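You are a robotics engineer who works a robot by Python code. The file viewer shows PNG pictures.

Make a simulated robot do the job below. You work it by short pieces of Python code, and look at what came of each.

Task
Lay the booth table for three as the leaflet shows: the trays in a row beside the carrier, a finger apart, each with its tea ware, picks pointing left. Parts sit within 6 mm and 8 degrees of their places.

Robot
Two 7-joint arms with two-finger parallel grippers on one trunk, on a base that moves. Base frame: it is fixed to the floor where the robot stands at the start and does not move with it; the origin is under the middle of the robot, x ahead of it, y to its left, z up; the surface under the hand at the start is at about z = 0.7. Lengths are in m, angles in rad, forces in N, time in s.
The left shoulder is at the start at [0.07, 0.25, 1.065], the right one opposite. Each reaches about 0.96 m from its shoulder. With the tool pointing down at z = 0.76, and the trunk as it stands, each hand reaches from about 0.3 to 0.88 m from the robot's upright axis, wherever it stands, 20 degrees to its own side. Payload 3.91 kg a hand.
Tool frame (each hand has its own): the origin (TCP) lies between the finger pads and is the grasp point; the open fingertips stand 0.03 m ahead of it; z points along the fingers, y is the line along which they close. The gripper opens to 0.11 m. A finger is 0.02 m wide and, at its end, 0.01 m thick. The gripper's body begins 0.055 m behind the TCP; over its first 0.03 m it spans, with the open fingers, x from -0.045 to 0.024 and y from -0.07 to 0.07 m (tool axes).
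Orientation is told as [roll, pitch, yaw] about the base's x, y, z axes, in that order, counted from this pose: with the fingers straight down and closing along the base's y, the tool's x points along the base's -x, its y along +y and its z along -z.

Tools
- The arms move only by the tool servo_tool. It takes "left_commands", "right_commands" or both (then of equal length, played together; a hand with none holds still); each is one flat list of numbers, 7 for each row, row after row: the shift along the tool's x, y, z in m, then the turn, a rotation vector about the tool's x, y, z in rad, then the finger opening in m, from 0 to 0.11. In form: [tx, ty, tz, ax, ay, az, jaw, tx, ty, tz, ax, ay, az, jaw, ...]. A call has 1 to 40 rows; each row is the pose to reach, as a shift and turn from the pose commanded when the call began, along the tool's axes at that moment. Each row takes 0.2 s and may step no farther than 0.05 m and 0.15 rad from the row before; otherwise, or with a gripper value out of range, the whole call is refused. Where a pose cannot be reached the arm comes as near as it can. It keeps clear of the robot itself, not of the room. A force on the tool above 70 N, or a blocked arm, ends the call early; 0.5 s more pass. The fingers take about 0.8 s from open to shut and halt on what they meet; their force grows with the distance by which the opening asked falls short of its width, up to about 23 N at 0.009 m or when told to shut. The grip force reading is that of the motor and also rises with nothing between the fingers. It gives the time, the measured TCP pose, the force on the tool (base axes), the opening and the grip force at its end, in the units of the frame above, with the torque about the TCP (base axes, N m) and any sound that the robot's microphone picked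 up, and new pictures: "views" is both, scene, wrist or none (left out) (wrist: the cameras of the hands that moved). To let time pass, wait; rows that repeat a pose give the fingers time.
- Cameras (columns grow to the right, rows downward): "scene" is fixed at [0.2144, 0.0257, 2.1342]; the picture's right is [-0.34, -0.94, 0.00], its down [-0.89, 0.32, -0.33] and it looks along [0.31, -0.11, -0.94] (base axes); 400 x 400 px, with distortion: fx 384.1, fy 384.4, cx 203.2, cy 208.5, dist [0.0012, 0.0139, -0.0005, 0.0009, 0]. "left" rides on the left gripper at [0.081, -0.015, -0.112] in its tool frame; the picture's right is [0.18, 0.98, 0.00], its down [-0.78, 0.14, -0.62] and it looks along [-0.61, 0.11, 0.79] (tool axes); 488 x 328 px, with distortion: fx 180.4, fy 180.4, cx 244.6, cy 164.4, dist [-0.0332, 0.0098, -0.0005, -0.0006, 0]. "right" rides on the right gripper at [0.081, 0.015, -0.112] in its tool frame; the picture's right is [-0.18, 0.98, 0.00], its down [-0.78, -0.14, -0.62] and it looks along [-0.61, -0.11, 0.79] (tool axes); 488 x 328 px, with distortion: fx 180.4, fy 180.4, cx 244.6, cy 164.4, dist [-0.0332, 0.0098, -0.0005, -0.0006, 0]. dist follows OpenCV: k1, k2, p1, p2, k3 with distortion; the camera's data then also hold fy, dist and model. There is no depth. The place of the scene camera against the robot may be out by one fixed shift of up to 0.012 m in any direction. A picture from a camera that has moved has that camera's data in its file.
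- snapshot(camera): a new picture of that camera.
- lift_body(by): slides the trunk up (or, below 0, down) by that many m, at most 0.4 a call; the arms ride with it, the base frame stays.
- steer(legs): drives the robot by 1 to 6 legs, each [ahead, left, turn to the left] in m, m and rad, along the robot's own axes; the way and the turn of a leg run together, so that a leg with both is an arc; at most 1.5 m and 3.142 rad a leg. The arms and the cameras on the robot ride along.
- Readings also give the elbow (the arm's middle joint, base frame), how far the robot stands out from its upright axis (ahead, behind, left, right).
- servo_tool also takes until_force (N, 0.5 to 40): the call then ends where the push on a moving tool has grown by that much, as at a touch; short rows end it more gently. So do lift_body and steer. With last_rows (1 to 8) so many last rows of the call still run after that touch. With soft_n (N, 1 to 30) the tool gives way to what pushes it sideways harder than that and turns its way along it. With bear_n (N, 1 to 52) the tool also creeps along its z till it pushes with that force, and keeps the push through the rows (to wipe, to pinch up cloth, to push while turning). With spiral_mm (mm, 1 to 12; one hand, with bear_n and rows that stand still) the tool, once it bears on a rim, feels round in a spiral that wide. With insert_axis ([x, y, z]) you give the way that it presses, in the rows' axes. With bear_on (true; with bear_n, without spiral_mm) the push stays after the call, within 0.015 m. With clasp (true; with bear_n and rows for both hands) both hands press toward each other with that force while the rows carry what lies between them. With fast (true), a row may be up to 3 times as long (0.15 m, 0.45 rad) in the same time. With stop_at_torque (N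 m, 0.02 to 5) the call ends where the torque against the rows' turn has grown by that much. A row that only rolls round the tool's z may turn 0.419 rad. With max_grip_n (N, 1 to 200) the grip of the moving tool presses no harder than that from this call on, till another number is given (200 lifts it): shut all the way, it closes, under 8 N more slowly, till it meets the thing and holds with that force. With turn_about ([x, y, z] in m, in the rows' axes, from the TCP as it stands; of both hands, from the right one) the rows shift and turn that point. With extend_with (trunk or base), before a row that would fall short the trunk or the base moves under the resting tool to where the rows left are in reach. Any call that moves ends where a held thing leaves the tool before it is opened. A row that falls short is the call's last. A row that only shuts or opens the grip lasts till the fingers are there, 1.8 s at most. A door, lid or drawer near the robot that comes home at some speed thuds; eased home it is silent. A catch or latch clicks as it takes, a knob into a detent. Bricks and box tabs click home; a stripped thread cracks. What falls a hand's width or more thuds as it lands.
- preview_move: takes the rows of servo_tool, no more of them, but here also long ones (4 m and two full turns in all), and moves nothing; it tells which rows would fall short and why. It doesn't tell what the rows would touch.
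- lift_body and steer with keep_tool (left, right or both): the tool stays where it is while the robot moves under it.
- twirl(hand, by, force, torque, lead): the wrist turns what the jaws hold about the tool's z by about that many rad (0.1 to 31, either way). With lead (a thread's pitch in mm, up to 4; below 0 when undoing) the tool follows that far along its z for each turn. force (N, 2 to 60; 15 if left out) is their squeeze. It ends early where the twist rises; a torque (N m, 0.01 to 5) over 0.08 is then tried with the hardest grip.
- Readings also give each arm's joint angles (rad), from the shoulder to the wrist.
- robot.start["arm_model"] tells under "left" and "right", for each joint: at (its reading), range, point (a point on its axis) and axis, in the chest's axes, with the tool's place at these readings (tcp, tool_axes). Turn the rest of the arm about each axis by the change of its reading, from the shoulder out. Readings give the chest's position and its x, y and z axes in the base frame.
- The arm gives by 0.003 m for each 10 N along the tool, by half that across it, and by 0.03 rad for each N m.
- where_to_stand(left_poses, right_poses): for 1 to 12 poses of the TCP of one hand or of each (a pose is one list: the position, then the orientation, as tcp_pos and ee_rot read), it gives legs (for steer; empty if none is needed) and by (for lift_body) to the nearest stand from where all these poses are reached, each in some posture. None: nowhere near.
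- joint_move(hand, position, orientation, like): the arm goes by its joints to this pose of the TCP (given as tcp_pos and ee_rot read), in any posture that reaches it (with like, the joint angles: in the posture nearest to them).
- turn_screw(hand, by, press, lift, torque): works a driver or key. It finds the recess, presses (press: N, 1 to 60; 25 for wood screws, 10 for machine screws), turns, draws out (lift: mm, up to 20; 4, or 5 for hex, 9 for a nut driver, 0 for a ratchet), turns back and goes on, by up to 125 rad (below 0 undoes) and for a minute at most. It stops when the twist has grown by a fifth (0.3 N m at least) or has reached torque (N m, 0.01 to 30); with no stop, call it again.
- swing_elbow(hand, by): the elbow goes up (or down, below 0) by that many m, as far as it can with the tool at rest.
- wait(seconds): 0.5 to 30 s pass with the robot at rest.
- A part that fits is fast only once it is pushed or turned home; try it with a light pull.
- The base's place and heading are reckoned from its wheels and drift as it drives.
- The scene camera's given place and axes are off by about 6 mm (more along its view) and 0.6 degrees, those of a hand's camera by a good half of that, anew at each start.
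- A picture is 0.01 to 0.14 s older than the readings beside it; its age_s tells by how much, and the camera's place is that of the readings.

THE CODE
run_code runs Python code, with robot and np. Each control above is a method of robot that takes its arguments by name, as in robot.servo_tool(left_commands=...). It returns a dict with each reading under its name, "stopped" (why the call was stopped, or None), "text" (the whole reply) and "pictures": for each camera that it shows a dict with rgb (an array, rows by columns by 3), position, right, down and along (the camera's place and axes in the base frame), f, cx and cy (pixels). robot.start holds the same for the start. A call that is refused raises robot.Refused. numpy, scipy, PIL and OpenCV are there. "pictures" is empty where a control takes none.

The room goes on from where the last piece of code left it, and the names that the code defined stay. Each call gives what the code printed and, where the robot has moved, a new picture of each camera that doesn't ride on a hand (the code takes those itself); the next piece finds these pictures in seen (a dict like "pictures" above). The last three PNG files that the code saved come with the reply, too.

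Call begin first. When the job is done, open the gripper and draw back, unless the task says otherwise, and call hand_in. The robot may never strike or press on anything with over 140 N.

Request:
begin()

```text
The code runs in /workdir/runs/start0.
time: 0.0
left_tcp_pos: [0.4915, 0.0925, 1.031]
left_ee_rot: [0.002, 0.0, 0.0]
left_contact_force: [0.5, -0.9, -1.0]
left_wrist_torque: [-0.01, -0.03, -0.04]
left_opening: 0.11
left_finger_force: 0.0
left_joint angles: [1.539, 0.49, -1.096, 1.925, 1.71, -2.011, 1.459]
left_elbow: [0.4319, 0.4242, 1.0654]
right_tcp_pos: [0.4538, -0.3584, 1.0007]
right_ee_rot: [-0.001, 0.0, -0.001]
right_contact_force: [0.6, -0.3, 0.0]
right_wrist_torque: [-0.03, 0.0, 0.01]
right_opening: 0.1099
right_finger_force: 0.1
right_joint angles: [1.304, 1.178, -0.869, 2.112, -1.421, 2.009, -2.21]
right_elbow: [0.2336, -0.6157, 1.0337]
trunk travel left (down, up): [-0.5, 0.44]
robot x, y, heading: [-0.0024, 0.0005, 0.001]
stands out: [0.537, 0.29, 0.501, 0.698]
chest position: [0.004, -0.0017, 1.0636]
chest axes: [[1.0, 0.0, -0.0036], [0.0, 1.0, 0.001], [0.0036, -0.001, 1.0]]
at 0 s; pictures: scene
```

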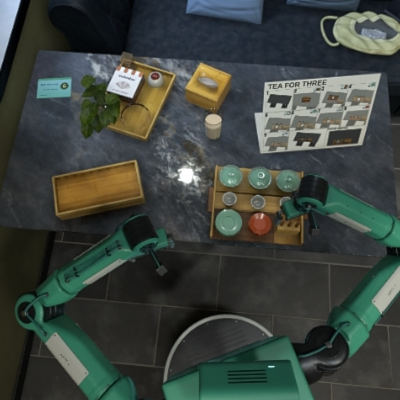

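```python
from PIL import Image
import cv2
print({k:(v if k not in('pictures','arm_model') else '...') for k,v in robot.start.items()})
print(robot.start['arm_model'])
def save(p,name,s=2):
    im=Image.fromarray(np.asarray(p['rgb']).astype(np.uint8))
    im=im.resize((int(im.width*s),int(im.height*s)),Image.LANCZOS); im.save(name)
for c,s in (('scene',3),('left',2.5),('right',2.5)):
    r=robot.snapshot(camera=c)
    p=r['pictures'][c]
    print(c,{k:v for k,v in p.items() if k!='rgb'})
    save(p,c+'.png',s)
```

```text
{'stopped': None, 'text': 'time: 0.0\nleft_tcp_pos: [0.4915, 0.0925, 1.031]\nleft_ee_rot: [0.002, 0.0, 0.0]\nleft_contact_force: [0.5, -0.9, -1.0]\nleft_wrist_torque: [-0.01, -0.03, -0.04]\nleft_opening: 0.11\nleft_finger_force: 0.0\nleft_joint angles: [1.539, 0.49, -1.096, 1.925, 1.71, -2.011, 1.459]\nleft_elbow: [0.4319, 0.4242, 1.0654]\nright_tcp_pos: [0.4538, -0.3584, 1.0007]\nright_ee_rot: [-0.001, 0.0, -0.001]\nright_contact_force: [0.6, -0.3, 0.0]\nright_wrist_torque: [-0.03, 0.0, 0.01]\nright_opening: 0.1099\nright_finger_force: 0.1\nright_joint angles: [1.304, 1.178, -0.869, 2.112, -1.421, 2.009, -2.21]\nright_elbow: [0.2336, -0.6157, 1.0337]\ntrunk travel left (down, up): [-0.5, 0.44]\nrobot x, y, heading: [-0.0024, 0.0005, 0.001]\nstands out: [0.537, 0.29, 0.501, 0.698]\nchest position: [0.004, -0.0017, 1.0636]\nchest axes: [[1.0, 0.0, -0.0036], [0.0, 1.0, 0.001], [0.0036, -0.001, 1.0]]', 'time': 0.0, 'left_tcp_pos': [0.4915, 0.0925, 1.031], 'left_ee_rot': [0.002, 0.0, 0.0], 'left_contact_force': [0.5, -0.9, -1.0], 'left_wrist_torque': [-0.01, -0.03, -0.04], 'left_opening': 0.11, 'left_finger_force': 0.0, 'left_joint angles': [1.539, 0.49, -1.096, 1.925, 1.71, -2.011, 1.459], 'left_elbow': [0.4319, 0.4242, 1.0654], 'right_tcp_pos': [0.4538,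 -0.3584, 1.0007], 'right_ee_rot': [-0.001, 0.0, -0.001], 'right_contact_force': [0.6, -0.3, 0.0], 'right_wrist_torque': [-0.03, 0.0, 0.01], 'right_opening': 0.1099, 'right_finger_force': 0.1, 'right_joint angles': [1.304, 1.178, -0.869, 2.112, -1.421, 2.009, -2.21], 'right_elbow': [0.2336, -0.6157, 1.0337], 'trunk travel left (down, up)': [-0.5, 0.44], 'robot x, y, heading': [-0.0024, 0.0005, 0.001], 'stands out': [0.537, 0.29, 0.501, 0.698], 'chest position': [0.004, -0.0017, 1.0636], 'chest axes': [[1.0, 0.0, -0.0036], [0.0, 1.0, 0.001], [0.0036, -0.001, 1.0]], 'pictures': '...', 'arm_model': '...'}
{'left': {'at': [1.5399, 0.49096, -1.09554, 1.92545, 1.71077, -2.01079, 1.45875], 'range': [[-1.15192, 2.96706], [-0.40143, 2.56563], [-2.56563, 2.56563], [0.03491, 2.51327], [-2.86234, 2.86234], [-2.00713, 2.00713], [-3.00197, 3.00197]], 'point': [[0.0662, 0.1755, 0.0004], [0.0662, 0.2511, 0.0003], [0.172, 0.3076, -0.0026], [0.4274, 0.424, -0.0006], [0.4587, 0.321, 0.0527], [0.4835, 0.0949, 0.1602], [0.4838, 0.0948, 0.1052]], 'axis': [[0.0, -1.0, 0.001], [0.0273, 0.001, 0.9996], [-0.8815, -0.4715, 0.0246], [0.1913, -0.4044, -0.8943], [-0.0986, 0.8986, -0.4275], [-0.9937, -0.1118, -0.0059], [-0.0061, 0.001, 1.0]], 'slides': [False, False, False, False, False, False, False], 'tcp': [0.4846, 0.0947, -0.0298], 'tool_axes': [[-1.0, 0.0, -0.0061], [0.0, 1.0, -0.001], [0.0061, -0.001, -1.0]]}, 'right': {'at': [1.30394, 1.17722, -0.86952, 2.11185, -1.42, 2.00957, -2.20976], 'range': [[-1.15192, 2.96706], [-0.40143, 2.56563], [-2.56563, 2.56563], [0.03491, 2.51327], [-2.86234, 2.86234], [-2.00713, 2.00713], [-3.00197, 3.00197]], 'point': [[0.0662, -0.1733, 0.0007], [0.0662, -0.2489, 0.0008], [0.1106, -0.3598, -0.011], [0.2313, -0.6125, -0.03], [0.31, -0.5392, 0.0235], [0.4451, -0.3563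, 0.131], [0.4455, -0.3563, 0.076]], 'axis': [[0.0, -1.0, 0.001], [-0.2603, -0.001, -0.9655], [0.3703, -0.9236, -0.0989], [-0.3765, -0.2465, 0.893], [0.5372, 0.7272, 0.4273], [-0.8027, 0.5963, -0.0057], [0.0062, -0.0011, -1.0]], 'slides': [False, False, False, False, False, False, False], 'tcp': [0.4463, -0.3565, -0.059], 'tool_axes': [[-1.0, 0.0, -0.0062], [0.0, 1.0, -0.0012], [0.0062, -0.0011, -1.0]]}}
scene {'position': array([0.2144, 0.0257, 2.1342]), 'right': array([-0.342 , -0.9397,  0.    ]), 'down': array([-0.8867,  0.3227, -0.3312]), 'along': array([ 0.3112, -0.1132, -0.9436]), 'f': 384.1, 'cx': 203.2, 'cy': 208.5, 'fy': 384.4, 'dist': array([ 0.0012,  0.0139, -0.0005,  0.0009,  0.    ]), 'model': 'radial', 'age_s': 0.083}
left {'position': array([0.4114, 0.0775, 1.1444]), 'right': array([-0.1774,  0.9841,  0.0014]), 'down': array([0.776 , 0.139 , 0.6153]), 'along': array([ 0.6053,  0.1103, -0.7883]), 'f': 180.4, 'cx': 244.6, 'cy': 164.4, 'fy': 180.4, 'dist': array([-0.0332,  0.0098, -0.0005, -0.0006,  0.    ]), 'model': 'radial', 'age_s': 0.095}
right {'position': array([ 0.3709, -0.3439,  1.1136]), 'right': array([0.1797, 0.9837, 0.0019]), 'down': array([ 0.7752, -0.1428,  0.6154]), 'along': array([ 0.6057, -0.1092, -0.7882]), 'f': 180.4, 'cx': 244.6, 'cy': 164.4, 'fy': 180.4, 'dist': array([-0.0332,  0.0098, -0.0005, -0.0006,  0.    ]), 'model': 'radial', 'age_s': 0.098}
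at 0 s; pictures: scene.png, left.png, right.png
```

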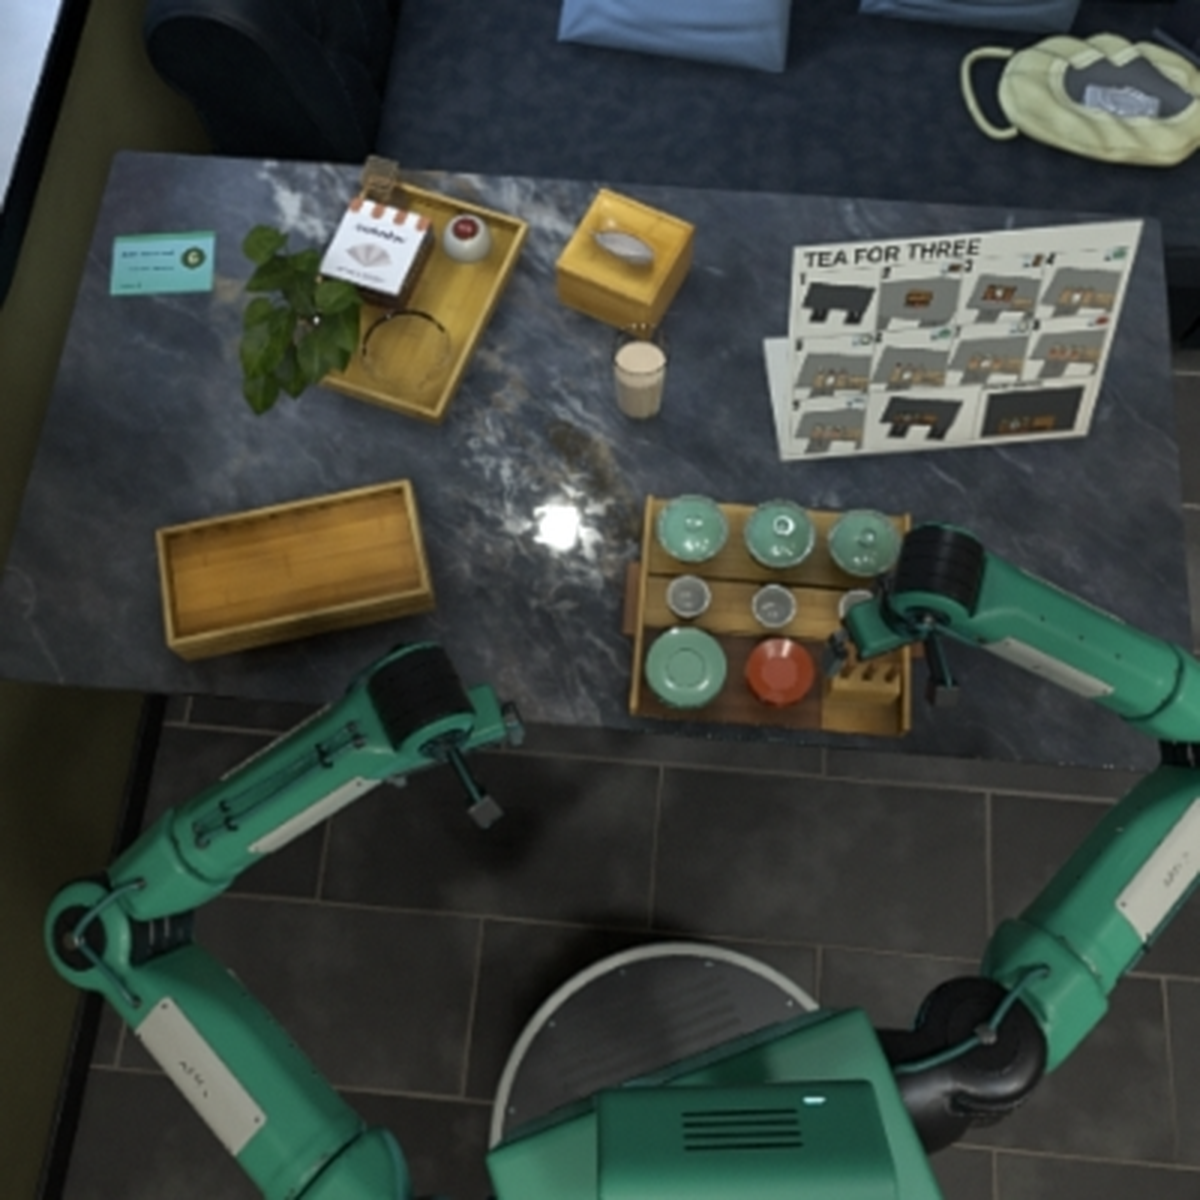

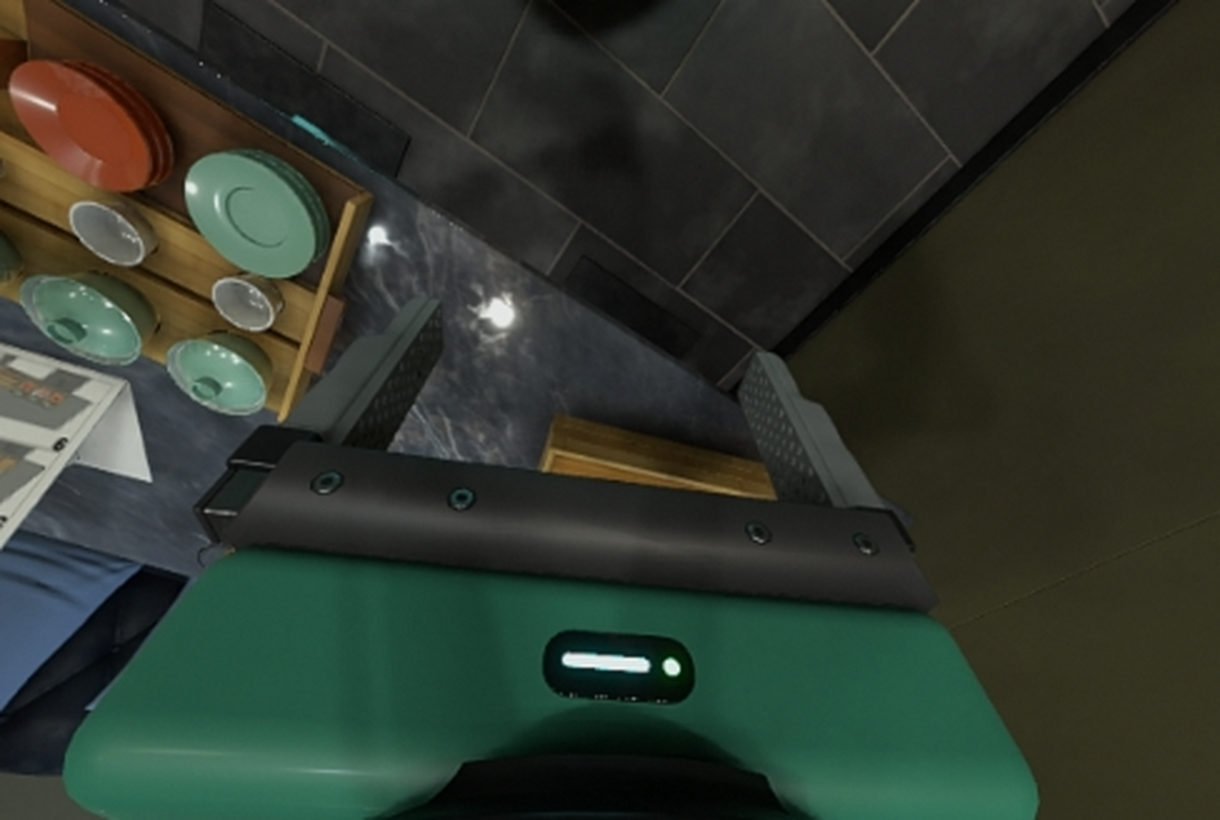

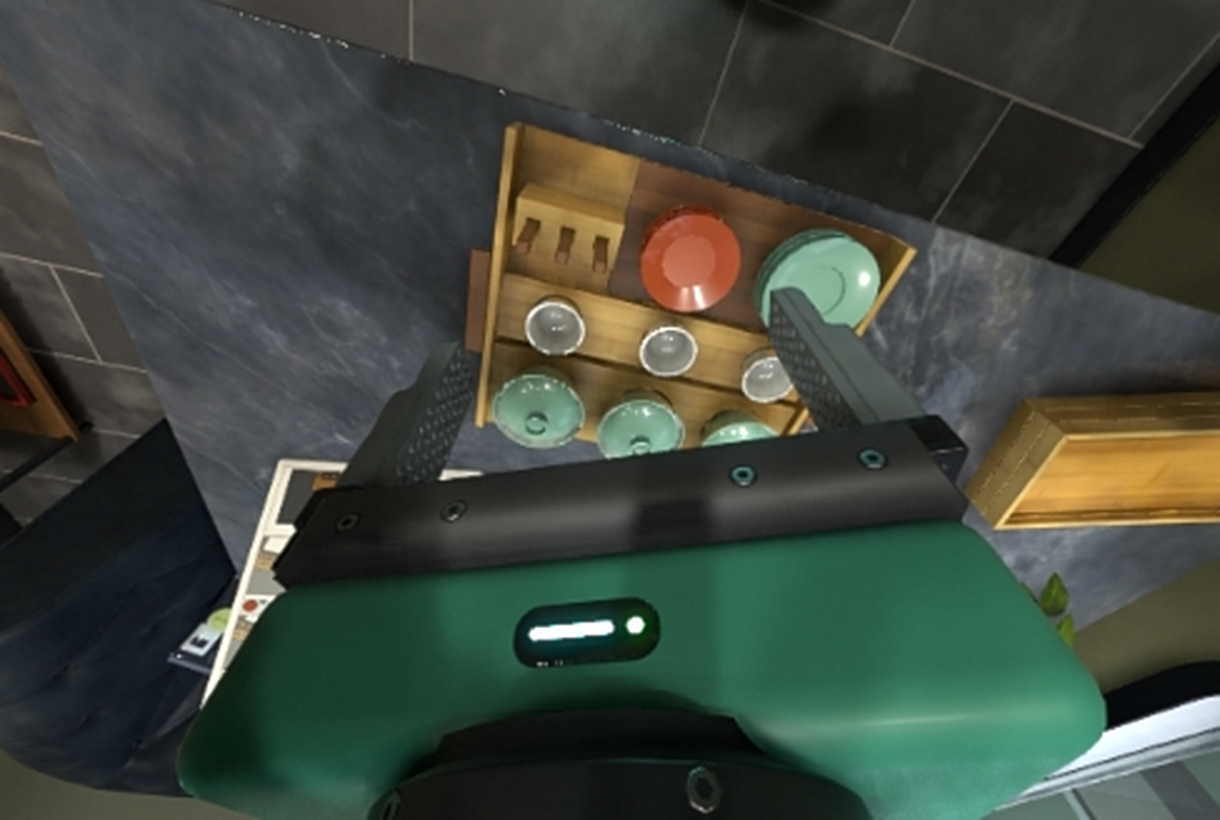

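```python
from scipy.spatial.transform import Rotation as Rot
from PIL import ImageDraw
np.set_printoptions(precision=4,suppress=True,linewidth=160)
R0=np.diag([-1.,1,-1])
def rpy2R(e): return Rot.from_euler('xyz',e).as_matrix()@R0
def R2rpy(R): return Rot.from_matrix(R@R0.T).as_euler('xyz')
def Kmat(p): return np.array([[p['f'],0,p['cx']],[0,p.get('fy',p['f']),p['cy']],[0,0,1.]])
def Rcam(p):
    M=np.array([p['right'],p['down'],p['along']],float)
    U,_,V=np.linalg.svd(M); return U@V
def ray(p,uv):
    uv=np.asarray(uv,float).reshape(-1,1,2)
    n=cv2.undistortPoints(uv,Kmat(p),np.asarray(p['dist'],float)).reshape(-1,2)
    d=np.c_[n,np.ones(len(n))]@Rcam(p)
    return d/np.linalg.norm(d,axis=1,keepdims=True)
def back(p,uv,z):
    d=ray(p,uv); o=np.asarray(p['position'],float)
    t=(z-o[2])/d[:,2]
    return (o+d*t[:,None]).squeeze()
def proj(p,X):
    X=np.asarray(X,float).reshape(-1,3)
    c=(X-np.asarray(p['position']))@Rcam(p).T
    uv,_=cv2.projectPoints(c,np.zeros(3),np.zeros(3),Kmat(p),np.asarray(p['dist'],float))
    return uv.reshape(-1,2)
S=robot.snapshot(camera='scene')['pictures']['scene']
def s3(u,v,z=0.7): return back(S,[(u+.5)/3-.5,(v+.5)/3-.5],z)
for n,(u,v,z) in dict(tFL=(0,678,.7),tFR=(1150,768,.7),tBL=(118,152,.7),tBR=(1160,218,.7),cFL=(630,714,.71),cFR=(910,734,.71),cBL=(648,496,.76),cBR=(910,515,.76),
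   lfBL=(782,460,.7),lfBR=(1088,436,.7),lfTL=(793,247,.9),lfTR=(1143,219,.9),tr1=(157,530,.77),tr2=(410,481,.77),tr3=(432,590,.77),tr4=(172,645,.77),glass=(640,400,.7)).items():
    print(n,s3(u,v,z))
```

```text
tFL [0.8919 0.6231 0.7   ]
tFR [ 0.2767 -0.7213  0.7   ]
tBL [1.6729 0.302  0.7   ]
tBR [ 1.0153 -1.1424  0.7   ]
cFL [ 0.5646 -0.128   0.71  ]
cFR [ 0.4187 -0.4524  0.71  ]
cBL [ 0.8217 -0.2476  0.76  ]
cBR [ 0.6788 -0.5597  0.76  ]
lfBL [ 0.8361 -0.4538  0.7   ]
lfBR [ 0.7241 -0.8695  0.7   ]
lfTL [ 1.0255 -0.5181  0.9   ]
lfTR [ 0.9098 -0.9584  0.9   ]
tr1 [0.989  0.3681 0.77  ]
tr2 [0.9445 0.0404 0.77  ]
tr3 [0.7879 0.0582 0.77  ]
tr4 [0.8285 0.3849 0.77  ]
glass [ 0.9924 -0.3016  0.7   ]
at 0 s; pictures: none, as the robot has not moved
```

```python
obj=np.array([[0,0,0],[.42,0,0],[.42,.297,0],[0,.297,0]],float)
uv=(np.array([[782,460],[1088,436],[1143,219],[793,247]],float)+.5)/3-.5
from scipy.optimize import least_squares
def lfc(x):
    o=np.array([x[0],x[1],.7]); a=np.array([np.sin(x[2]),-np.cos(x[2]),0]); f=np.array([np.cos(x[2]),np.sin(x[2]),0])
    u=f*np.cos(x[3])+np.array([0,0,1])*np.sin(x[3])
    return np.array([o,o+a*x[4],o+a*x[4]+u*x[5],o+u*x[5]]),a,u
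s=least_squares(lambda x:(proj(S,lfc(x)[0])-uv).ravel(),[.83,-.45,-.26,.9,.42,.3]);print(s.x,s.fun)
LC,La,Lu=lfc(s.x); Ln=np.cross(La,Lu); print(LC,La,Lu,Ln)
last=robot.start
def upd(r):
    global last
    if 'left_tcp_pos' in r: last=r
    return r
def pose(h):
    return np.array(last[h+'_tcp_pos'],float),rpy2R(last[h+'_ee_rot'])
JAW={'left':.11,'right':.11}
def mkrows(h,way,step=.035,astep=.12,jaw=None):
    p0,Ra=pose(h); rows=[]; pc,Rc=p0,Ra
    j=JAW[h] if jaw is None else jaw
    for p,R in way:
        p=pc if p is None else np.asarray(p,float); R=Rc if R is None else R
        rv=Rot.from_matrix(Rc.T@R).as_rotvec()
        n=max(1,int(np.ceil(max(np.linalg.norm(p-pc)/step,np.linalg.norm(rv)/astep)-1e-9)))
        for i in range(1,n+1):
            t=i/n; pp=pc+(p-pc)*t; RR=Rc@Rot.from_rotvec(rv*t).as_matrix()
            rows.append(list(Ra.T@(pp-p0))+list(Rot.from_matrix(Ra.T@RR).as_rotvec())+[j])
        pc,Rc=p,R
    return rows
def flat(rows): return [float(v) for r in rows for v in r]
def preview(h,way):
    rows=mkrows(h,way,step=.1,astep=.3)
    return robot.preview_move(**{h+'_commands':flat(rows[:40])})['text']
def Rfrom(z,x):
    z=np.asarray(z,float);z=z/np.linalg.norm(z); x=np.asarray(x,float); x=x-z*(x@z); x/=np.linalg.norm(x)
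    return np.c_[x,np.cross(z,x),z]
CAM={'left':np.array([.081,-.015,-.112]),'right':np.array([.081,.015,-.112])}
cen=LC.mean(0)
Rl=Rfrom(-Ln*np.cos(.3)-Lu*np.sin(.3),-Lu)
pl=cen+Ln*.33-Rl@CAM['right']
print(pl,R2rpy(Rl))
print(preview('right',[(pl,Rl)]))
```

```text
[ 0.8356 -0.4526 -0.2593  1.0289  0.4321  0.303 ] [-0.2078  0.191   0.0782 -0.1811 -0.072   0.1224  0.1862 -0.1315]
[[ 0.8356 -0.4526  0.7   ]
 [ 0.7248 -0.8702  0.7   ]
 [ 0.8759 -0.9103  0.9596]
 [ 0.9867 -0.4927  0.9596]] [-0.2564 -0.9666  0.    ] [ 0.4986 -0.1323  0.8567] [-0.8281  0.2197  0.5158]
[ 0.7091 -0.6581  0.9704] [-0.     -0.7289 -0.2593]
every row is in reach
at 0 s; pictures: scene
```

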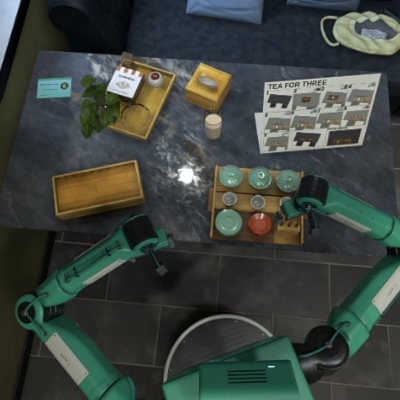

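```python
def brief(r,h):
    s=f"{h} t={r['time']} p={np.array(r[h+'_tcp_pos'])} e={np.array(r[h+'_ee_rot'])} F={r[h+'_contact_force']} T={r[h+'_wrist_torque']} open={r[h+'_opening']} grip={r[h+'_finger_force']}"
    if r.get('stopped'): s+=' STOP:'+str(r['stopped'])
    known=('time','left_','right_','trunk travel','robot x','stands out','chest')
    ex=[l for l in r['text'].split('\n') if l.strip() and not l.startswith(known)]
    if ex: s+=' | '+' ; '.join(ex)
    print(s)
def move(h,way,jaw=None,step=.035,astep=.12,quiet=False,hold=0,**kw):
    if jaw is not None: JAW[h]=jaw
    rows=mkrows(h,way,step,astep)
    rows+= [rows[-1]]*hold
    assert len(rows)<=40,len(rows)
    r=upd(robot.servo_tool(**{h+'_commands':flat(rows)},**kw))
    if not quiet or r.get('stopped'): brief(r,h)
    return r
PICS={}
def snap(c,name=None):
    p=robot.snapshot(camera=c)['pictures'][c]
    if name: PICS[name]=p
    return p
def rectify(p,o,a,b,ar,br,res=.0005,interp=cv2.INTER_CUBIC):
    # image x along a (ar range), image y along -b (br range)
    xs=np.arange(ar[0],ar[1],res)+res/2; ys=np.arange(br[1],br[0],-res)-res/2
    X=np.asarray(o)[None,None]+xs[None,:,None]*np.asarray(a)+ys[:,None,None]*np.asarray(b)
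    c=(X-np.asarray(p['position']))@Rcam(p).T
    x=c[...,0]/c[...,2]; y=c[...,1]/c[...,2]; k1,k2,p1,p2,k3=p['dist']
    r2=x*x+y*y; f=1+k1*r2+k2*r2*r2+k3*r2**3
    u=(x*f+2*p1*x*y+p2*(r2+2*x*x))*p['f']+p['cx']; v=(y*f+p1*(r2+2*y*y)+2*p2*x*y)*p['fy']+p['cy']
    bad=(c[...,2]<=0)|(r2>4); u[bad]=-10; v[bad]=-10
    return cv2.remap(np.asarray(p['rgb']).astype(np.uint8),u.astype(np.float32),v.astype(np.float32),interp)
r=move('right',[(pl,Rl)])
p=snap('right','lf0'); save(p,'a.png',2.5)
Image.fromarray(rectify(p,LC[0],La,Lu,(-.02,.45),(-.02,.32),.00035)).save('b.png')
```

```text
right t=3.6 p=[ 0.7069 -0.6554  0.9707] e=[ 0.001 -0.727 -0.253] F=[0.1, 0.0, 0.4] T=[0.0, -0.01, 0.0] open=0.1099 grip=0.0 | right joints allow a turn about the tool's z of: [6.283, -0.175]
at 4 s; pictures: scene, a.png, b.png
```

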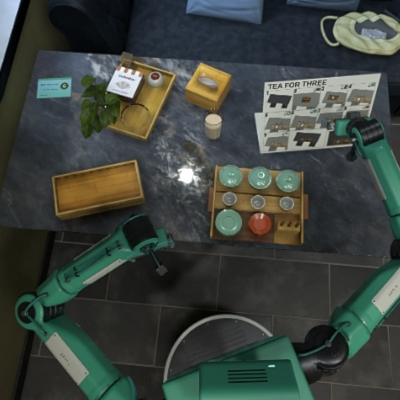

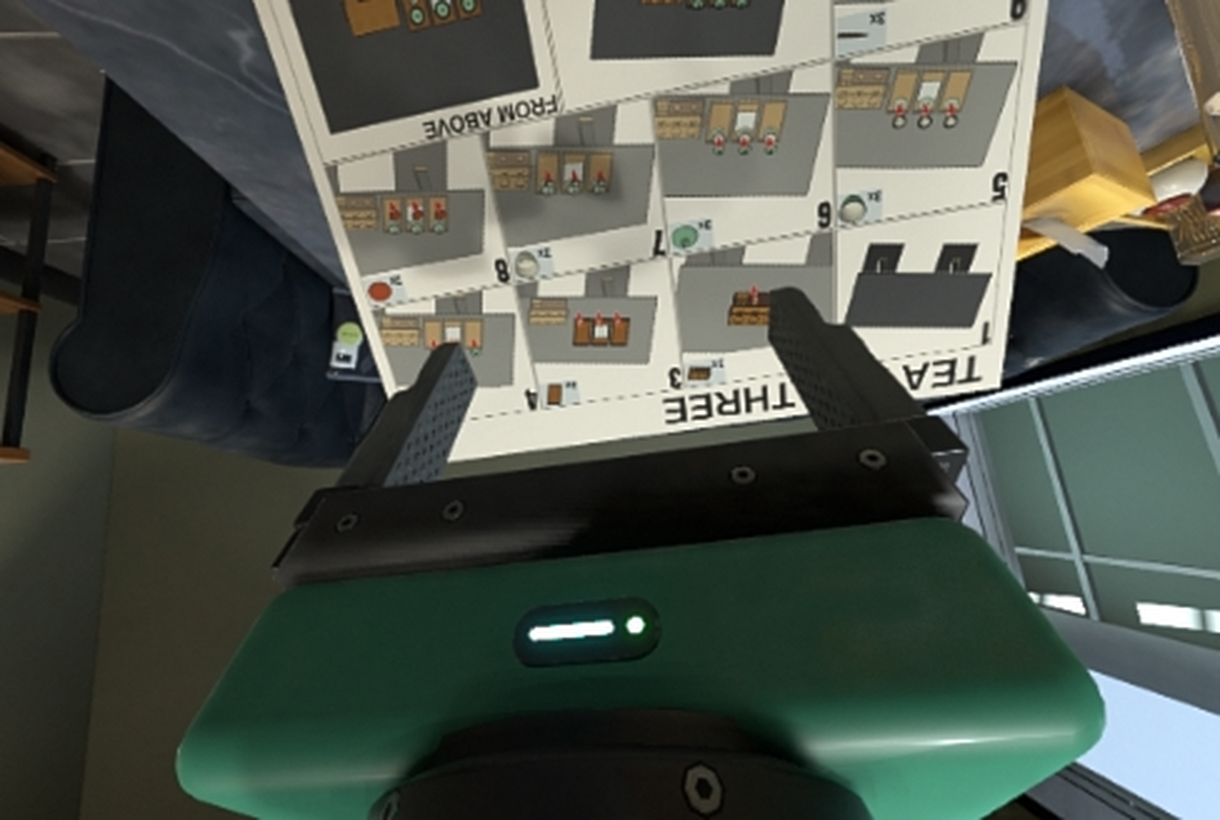

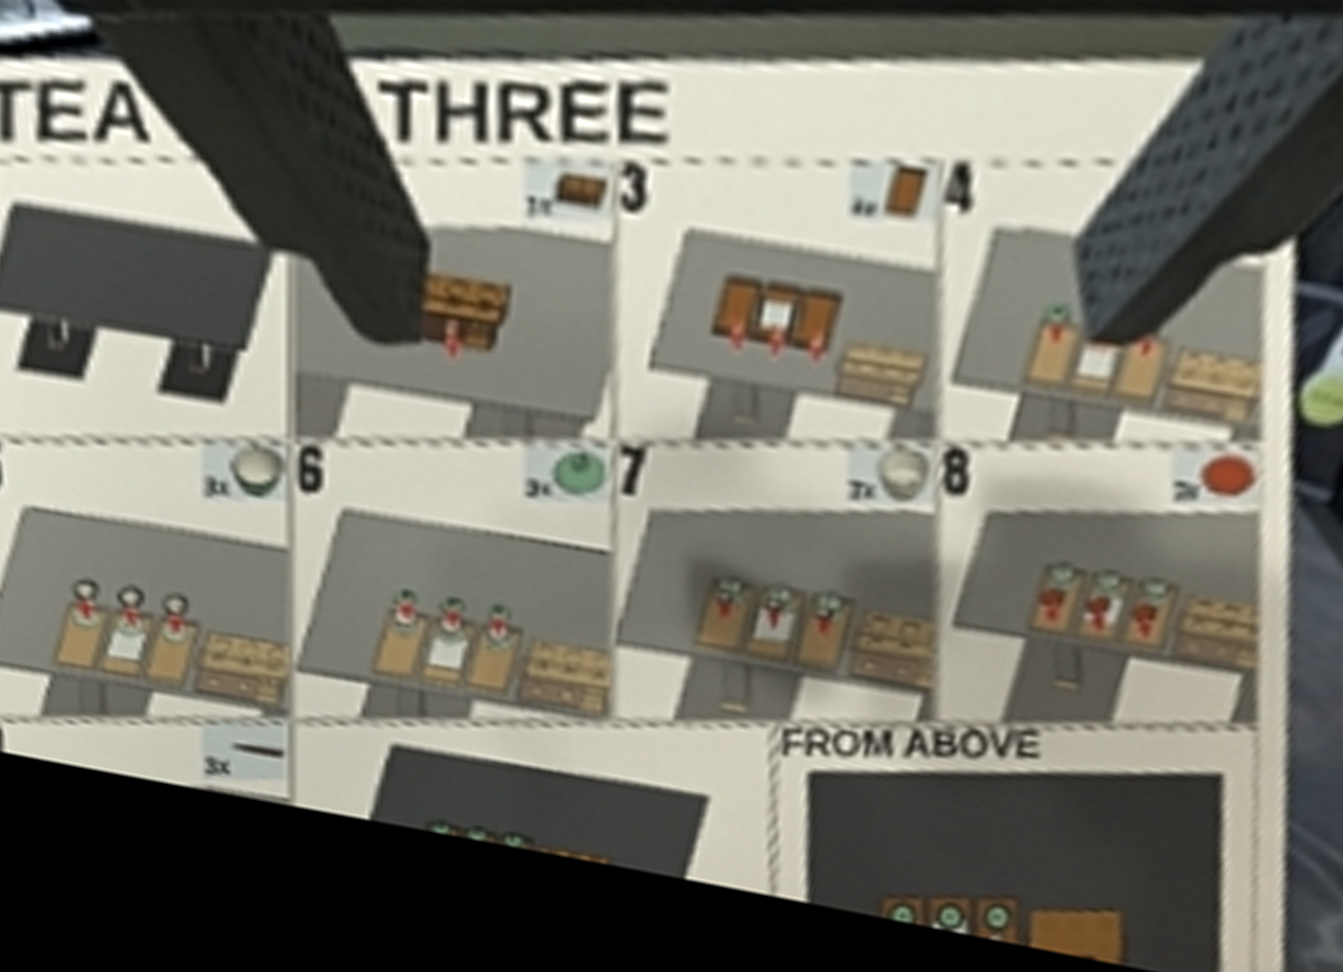

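```python
Rl2=Rfrom(-Ln*np.cos(.62)-Lu*np.sin(.62),-Lu)
pl2=cen+Ln*.33+Lu*.03-Rl2@CAM['right']
print(pl2,preview('right',[(pl2,Rl2)]))
r=move('right',[(pl2,Rl2)])
p=snap('right','lf1'); save(p,'a.png',2.5)
Image.fromarray(rectify(p,LC[0],La,Lu,(-.05,.45),(-.04,.32),.00035)).save('b.png')
```

```text
[ 0.7084 -0.6579  0.9552] every row is in reach
right t=4.6 p=[ 0.7091 -0.66    0.9557] e=[ 0.003 -0.41  -0.27 ] F=[-0.5, 0.1, 0.1] T=[0.0, 0.02, -0.03] open=0.1099 grip=0.0 | right joints allow a turn about the tool's z of: [6.109, 0.0]
at 5 s; pictures: scene, a.png, b.png
```

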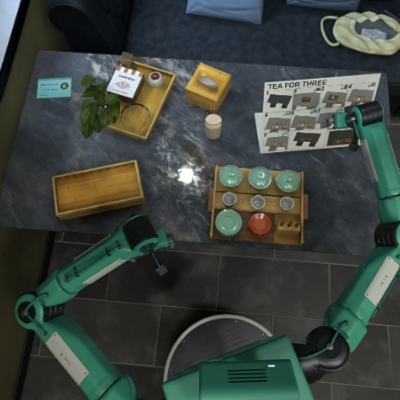

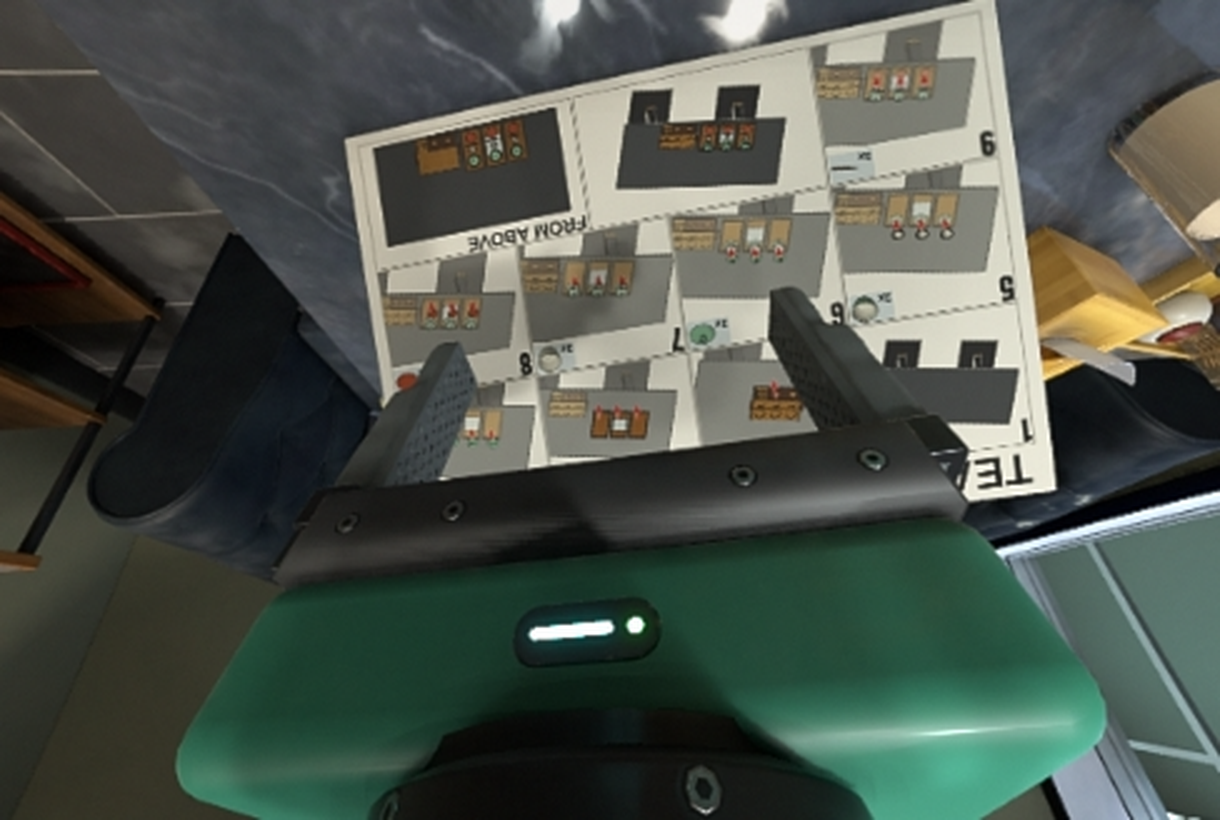

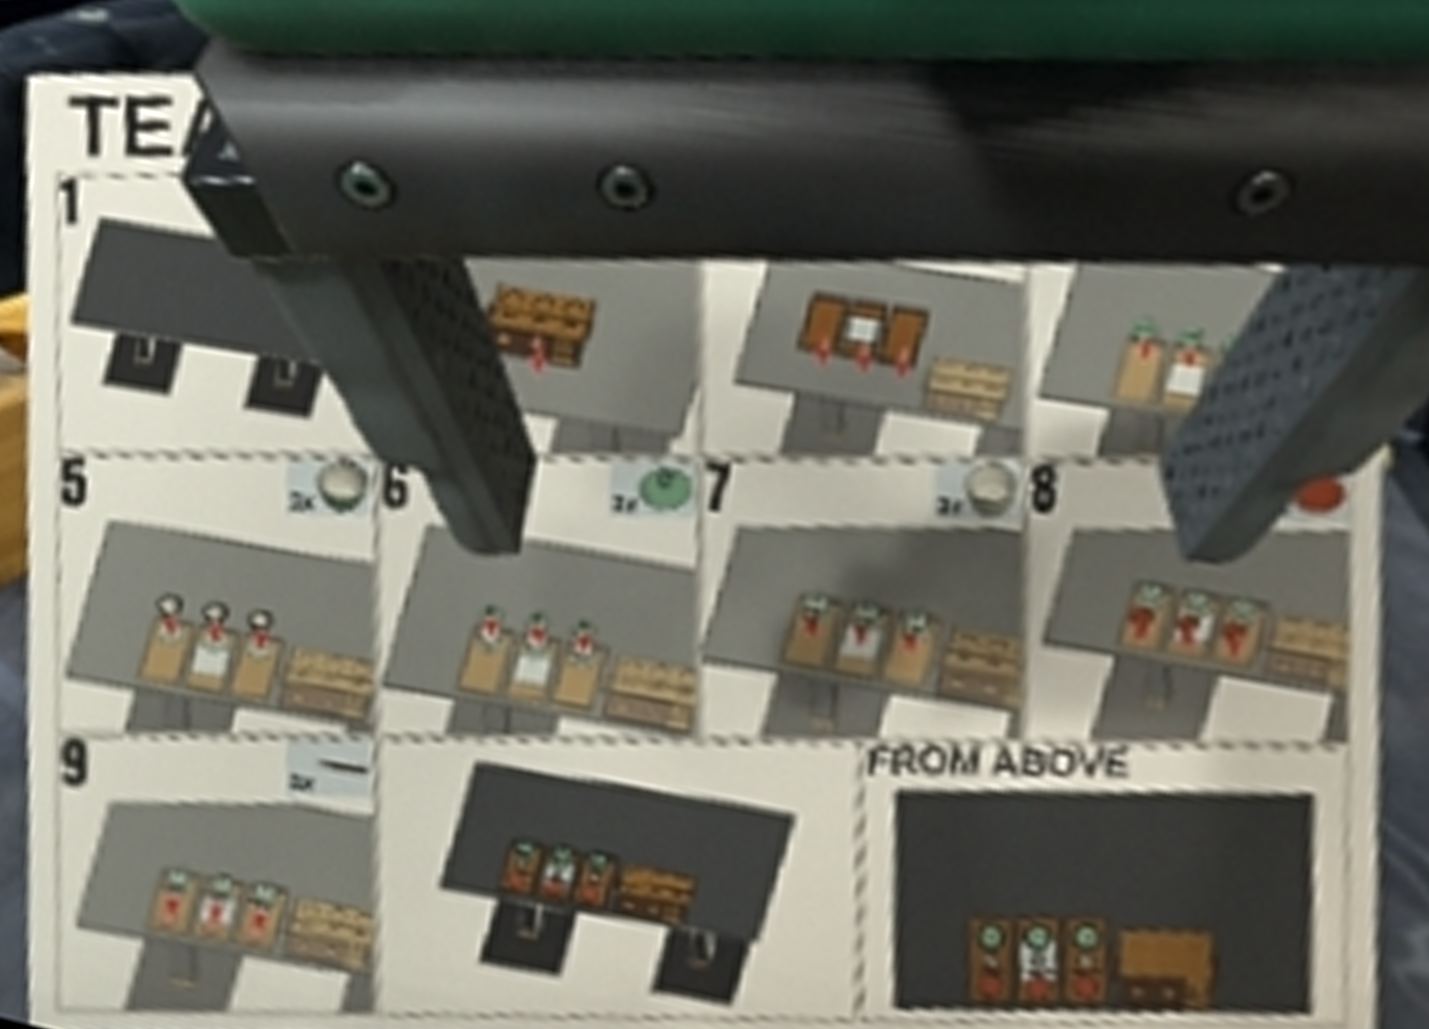

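```python
def lfc(x):
    o=np.array([x[0],x[1],x[6]]); a=np.array([np.sin(x[2]),-np.cos(x[2]),0]); f=np.array([np.cos(x[2]),np.sin(x[2]),0])
    u=f*np.cos(x[3])+np.array([0,0,1])*np.sin(x[3])
    return np.array([o,o+a*x[4],o+a*x[4]+u*x[5],o+u*x[5]]),a,u
def px(a,s): return (np.array(a,float)+.5)/s-.5
def res(x):
    C=lfc(x)[0]
    return np.r_[(proj(S,C)-uv).ravel(),(proj(PICS['lf1'],C[[0,1,3]])-px([[994,-4],[345,139],[1056,490]],2.5)).ravel(),(proj(PICS['lf0'],C[[3]])-px([[1001,388]],2.5)).ravel()]
s=least_squares(res,[.83,-.45,-.26,.9,.42,.3,.7]);print(s.x,s.fun)
LC,La,Lu=lfc(s.x); Ln=np.cross(La,Lu); print(LC,La,Lu,Ln)
```

```text
[ 0.8089 -0.4243 -0.2529  1.0212  0.4406  0.3158  0.6923] [-4.2738  8.5567 -1.8501  7.3414 -1.9522  4.8974 -4.6822  5.5558 -0.2196  0.6449 -1.0447  5.6577 -0.768   3.5975 -2.4163  1.333 ]
[[ 0.8089 -0.4243  0.6923]
 [ 0.6987 -0.8509  0.6923]
 [ 0.8584 -0.8922  0.9616]
 [ 0.9687 -0.4656  0.9616]] [-0.2502 -0.9682  0.    ] [ 0.5057 -0.1307  0.8528] [-0.8256  0.2134  0.5223]
at 5 s; pictures: none, as the robot has not moved
```

```python
def snap(c,name=None):
    r=robot.snapshot(camera=c)
    p=r['pictures'][c]
    if c!='scene':
        p['tcp'],p['Rt']=pose(c); p['hand']=c
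    if name: PICS[name]=p
    return p
Rl3=Rfrom(-Ln*np.cos(.55)-Lu*np.sin(.55),-Lu)
r=move('right',[(pl2-La*.12+Ln*.04,Rl3)]); p=snap('right','lf2'); save(p,'a.png',2.5)
r=move('right',[(pl2+La*.08+Ln*.04,Rl3)]); p=snap('right','lf3'); save(p,'b.png',2.5)
print(r.keys()); print(robot.snapshot(camera='right').keys())
```

```text
right t=5.9 p=[ 0.7072 -0.5329  0.9759] e=[-0.002 -0.472 -0.254] F=[0.2, -0.6, 0.5] T=[-0.03, -0.01, 0.02] open=0.1099 grip=0.0 | right joints allow a turn about the tool's z of: [6.109, -0.349]
right t=7.9 p=[ 0.6614 -0.7092  0.9775] e=[ 0.    -0.472 -0.252] F=[0.0, 0.2, 0.6] T=[0.01, 0.0, 0.02] open=0.1099 grip=0.1 | right hand out of reach, approached as far as the arm can: row 6 (row 6: joint 7 at its end (1 is at the shoulder); short by 0.018 m and 0.0 rad) ; right joints allow a turn about the tool's z of: [5.934, 0.0]
dict_keys(['stopped', 'text', 'time', 'left_tcp_pos', 'left_ee_rot', 'left_contact_force', 'left_wrist_torque', 'left_opening', 'left_finger_force', 'left_joint angles', 'left_elbow', 'right_tcp_pos', 'right_ee_rot', 'right_contact_force', 'right_wrist_torque', 'right_opening', 'right_finger_force', 'right_joint angles', 'right_elbow', 'right hand out of reach, approached as far as the arm can', "right joints allow a turn about the tool's z of", 'trunk travel left (down, up)', 'robot x, y, heading', 'stands out', 'chest position', 'chest axes', 'pictures'])
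dict_keys(['stopped', 'text', 'taken', 'pictures'])
at 8 s; pictures: scene, a.png, b.png
```

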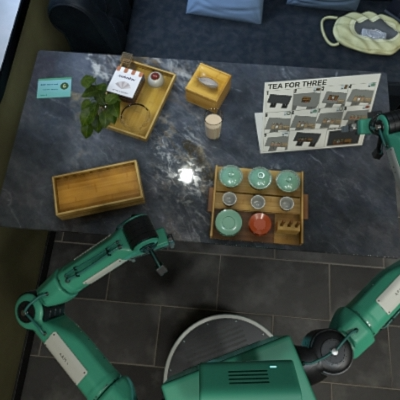

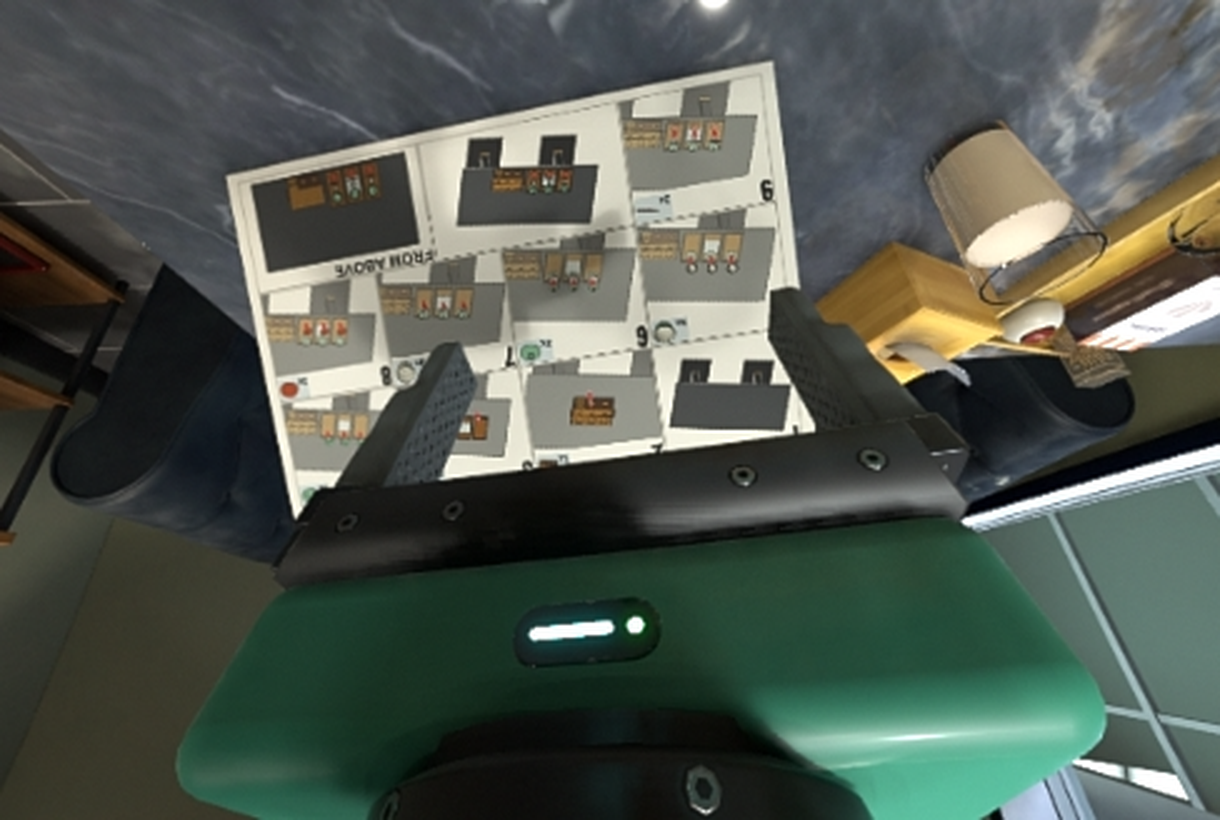

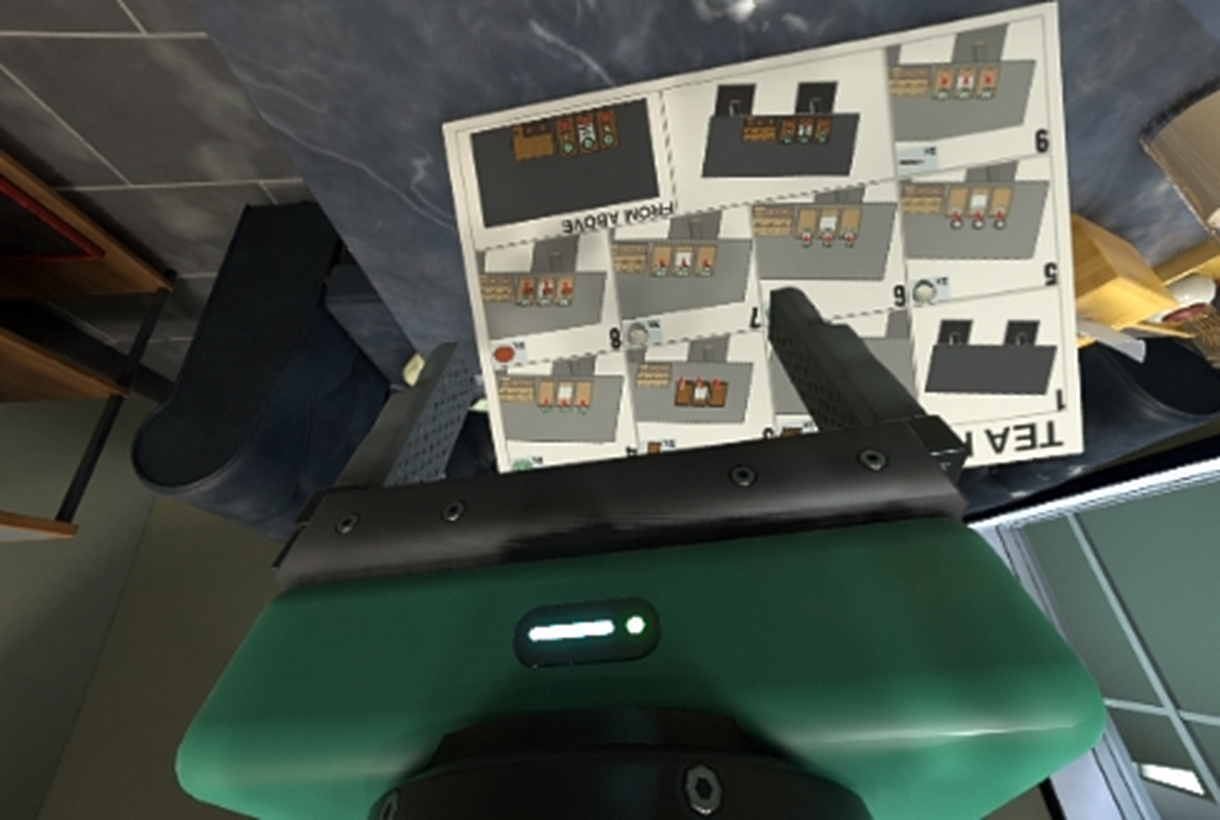

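```python
def res(x):
    C=lfc(x)[0]
    return np.r_[(proj(PICS['lf1'],C[[0,1,3]])-px([[994,-4],[345,139],[1056,490]],2.5)).ravel(),(proj(PICS['lf0'],C[[3]])-px([[1001,388]],2.5)).ravel(),
      (proj(PICS['lf2'],C[[0,1]])-px([[773,61],[226,176]],2.5)).ravel(),(proj(PICS['lf3'],C[[0,1,3]])-px([[1057,1],[442,123],[1083,452]],2.5)).ravel()]
s=least_squares(res,[.83,-.45,-.26,.9,.42,.3,.7]);print(s.x,s.fun)
LC,La,Lu=lfc(s.x); Ln=np.cross(La,Lu); print(LC,La,Lu,Ln)
print(proj(S,LC)-uv)
print(last['right_joint angles'],last['right_elbow'])
```

```text
[ 0.8034 -0.4303 -0.2676  1.0442  0.4191  0.2993  0.7018] [-0.8055  1.2682  1.2026  1.5147  0.4026  0.2203 -0.9334 -0.7568 -0.0918 -0.8983 -1.311  -1.2693  0.9821 -0.4362  0.0156 -0.2224  0.463   0.3099]
[[ 0.8034 -0.4303  0.7018]
 [ 0.6926 -0.8345  0.7018]
 [ 0.8377 -0.8743  0.9606]
 [ 0.9485 -0.4701  0.9606]] [-0.2644 -0.9644  0.    ] [ 0.4847 -0.1329  0.8645] [-0.8338  0.2286  0.5026]
[[-2.1048  8.2112]
 [-3.8115  8.7131]
 [-3.7182 10.9528]
 [-1.4083  9.777 ]]
[1.564, 1.255, -1.367, 1.148, -1.721, 1.278, -3.0] [0.2156, -0.6248, 1.0861]
at 8 s; pictures: none, as the robot has not moved
```

```python
r=move('right',[([.52,-.56,1.12],rpy2R([0,-.8,-.26]))])
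q=np.array(r['right_joint angles']);print(q)
like=q.copy(); like[4]+=np.pi; like[5]*=-1; like[6]+=np.pi
print(like)
try:
    r=upd(robot.joint_move(hand='right',position=[.52,-.56,1.12],orientation=[0,-.8,-.26],like=[float(v) for v in like])); brief(r,'right'); print(r['right_joint angles'])
except robot.Refused as e: print(e)
```

```text
right t=9.9 p=[ 0.5173 -0.561   1.1203] e=[-0.004 -0.802 -0.257] F=[0.4, 0.3, -0.7] T=[0.02, -0.01, 0.0] open=0.1099 grip=0.2 | right joints allow a turn about the tool's z of: [5.411, -0.349]
[ 1.677  1.606 -1.183  2.004 -1.852  1.375 -2.505]
[ 1.677   1.606  -1.183   2.004   1.2896 -1.375   0.6366]
right t=14.7 p=[ 0.5196 -0.5588  1.1199] e=[ 0.001 -0.798 -0.263] F=[0.0, -0.3, 0.2] T=[0.0, 0.0, 0.02] open=0.1099 grip=0.0
[1.442, 1.597, -0.951, 1.997, 1.295, -1.377, 0.644]
at 15 s; pictures: scene
```

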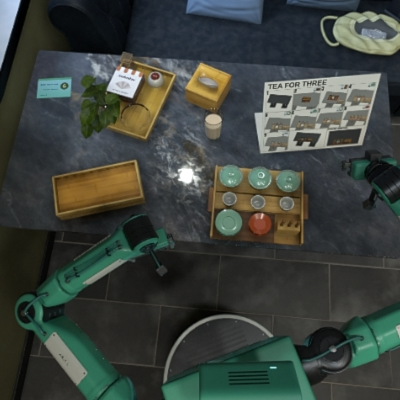

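```python
def lview(a,u,clear=.03,tilt=0.,off=.025,h='right'):
    R=Rfrom(-Ln*np.cos(tilt)-Lu*np.sin(tilt),-Lu)
    T=LC[0]+La*a+Lu*u
    # point T lies 'off' toward -x tool from the camera's z line
    p=T-R@np.array([CAM[h][0]-off,CAM[h][1]*.5,0])
    tip=p+R@np.array([0,0,.03]); d=(tip-LC[0])@Ln-.01*abs(np.sin(tilt))
    p=p+R[:,2]*(d-clear)/np.cos(tilt)
    return p,R
pv,Rv=lview(.325,.025,.03)
print(pv,R2rpy(Rv),pv+Rv@CAM['right'])
way=[(pv+Ln*.06+np.array([0,0,.08]),Rv),(pv,Rv)]
print(preview('right',way))
```

```text
[ 0.7047 -0.748   0.802 ] [-0.     -1.0442 -0.2676] [ 0.576  -0.6972  0.7883]
every row is in reach
at 15 s; pictures: scene
```

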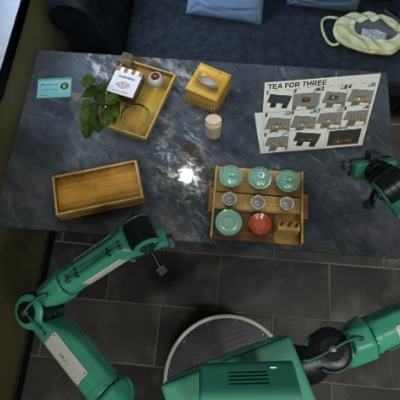

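```python
r=move('right',way[:1]); print(r['right_elbow'],r['right_joint angles'])
r=move('right',way[1:],until_force=5); print(r['right_elbow'],r['right_joint angles'])
p=snap('right','fa0'); save(p,'a.png',2.5)
Image.fromarray(rectify(p,LC[0],La,Lu,(.24,.43),(-.005,.11),.00013)).save('b.png')
```

```text
right t=17.0 p=[ 0.6557 -0.7351  0.9105] e=[-0.004 -1.047 -0.261] F=[0.0, -0.3, -0.1] T=[-0.02, -0.01, -0.02] open=0.1099 grip=0.0 | right joints allow a turn about the tool's z of: [2.443, -3.491]
[0.1273, -0.6453, 1.0569] [1.093, 1.461, -1.222, 1.403, 1.114, -0.429, 0.492]
right t=22.3 p=[ 0.7035 -0.7496  0.8039] e=[-0.004 -1.047 -0.261] F=[0.0, -0.4, -0.2] T=[0.0, 0.01, 0.0] open=0.1099 grip=0.0 | right joints allow a turn about the tool's z of: [5.061, -6.283]
[0.1949, -0.6219, 1.0123] [1.016, 1.243, -1.29, 1.086, 1.192, -0.236, 0.374]
at 22 s; pictures: scene, a.png, b.png
```

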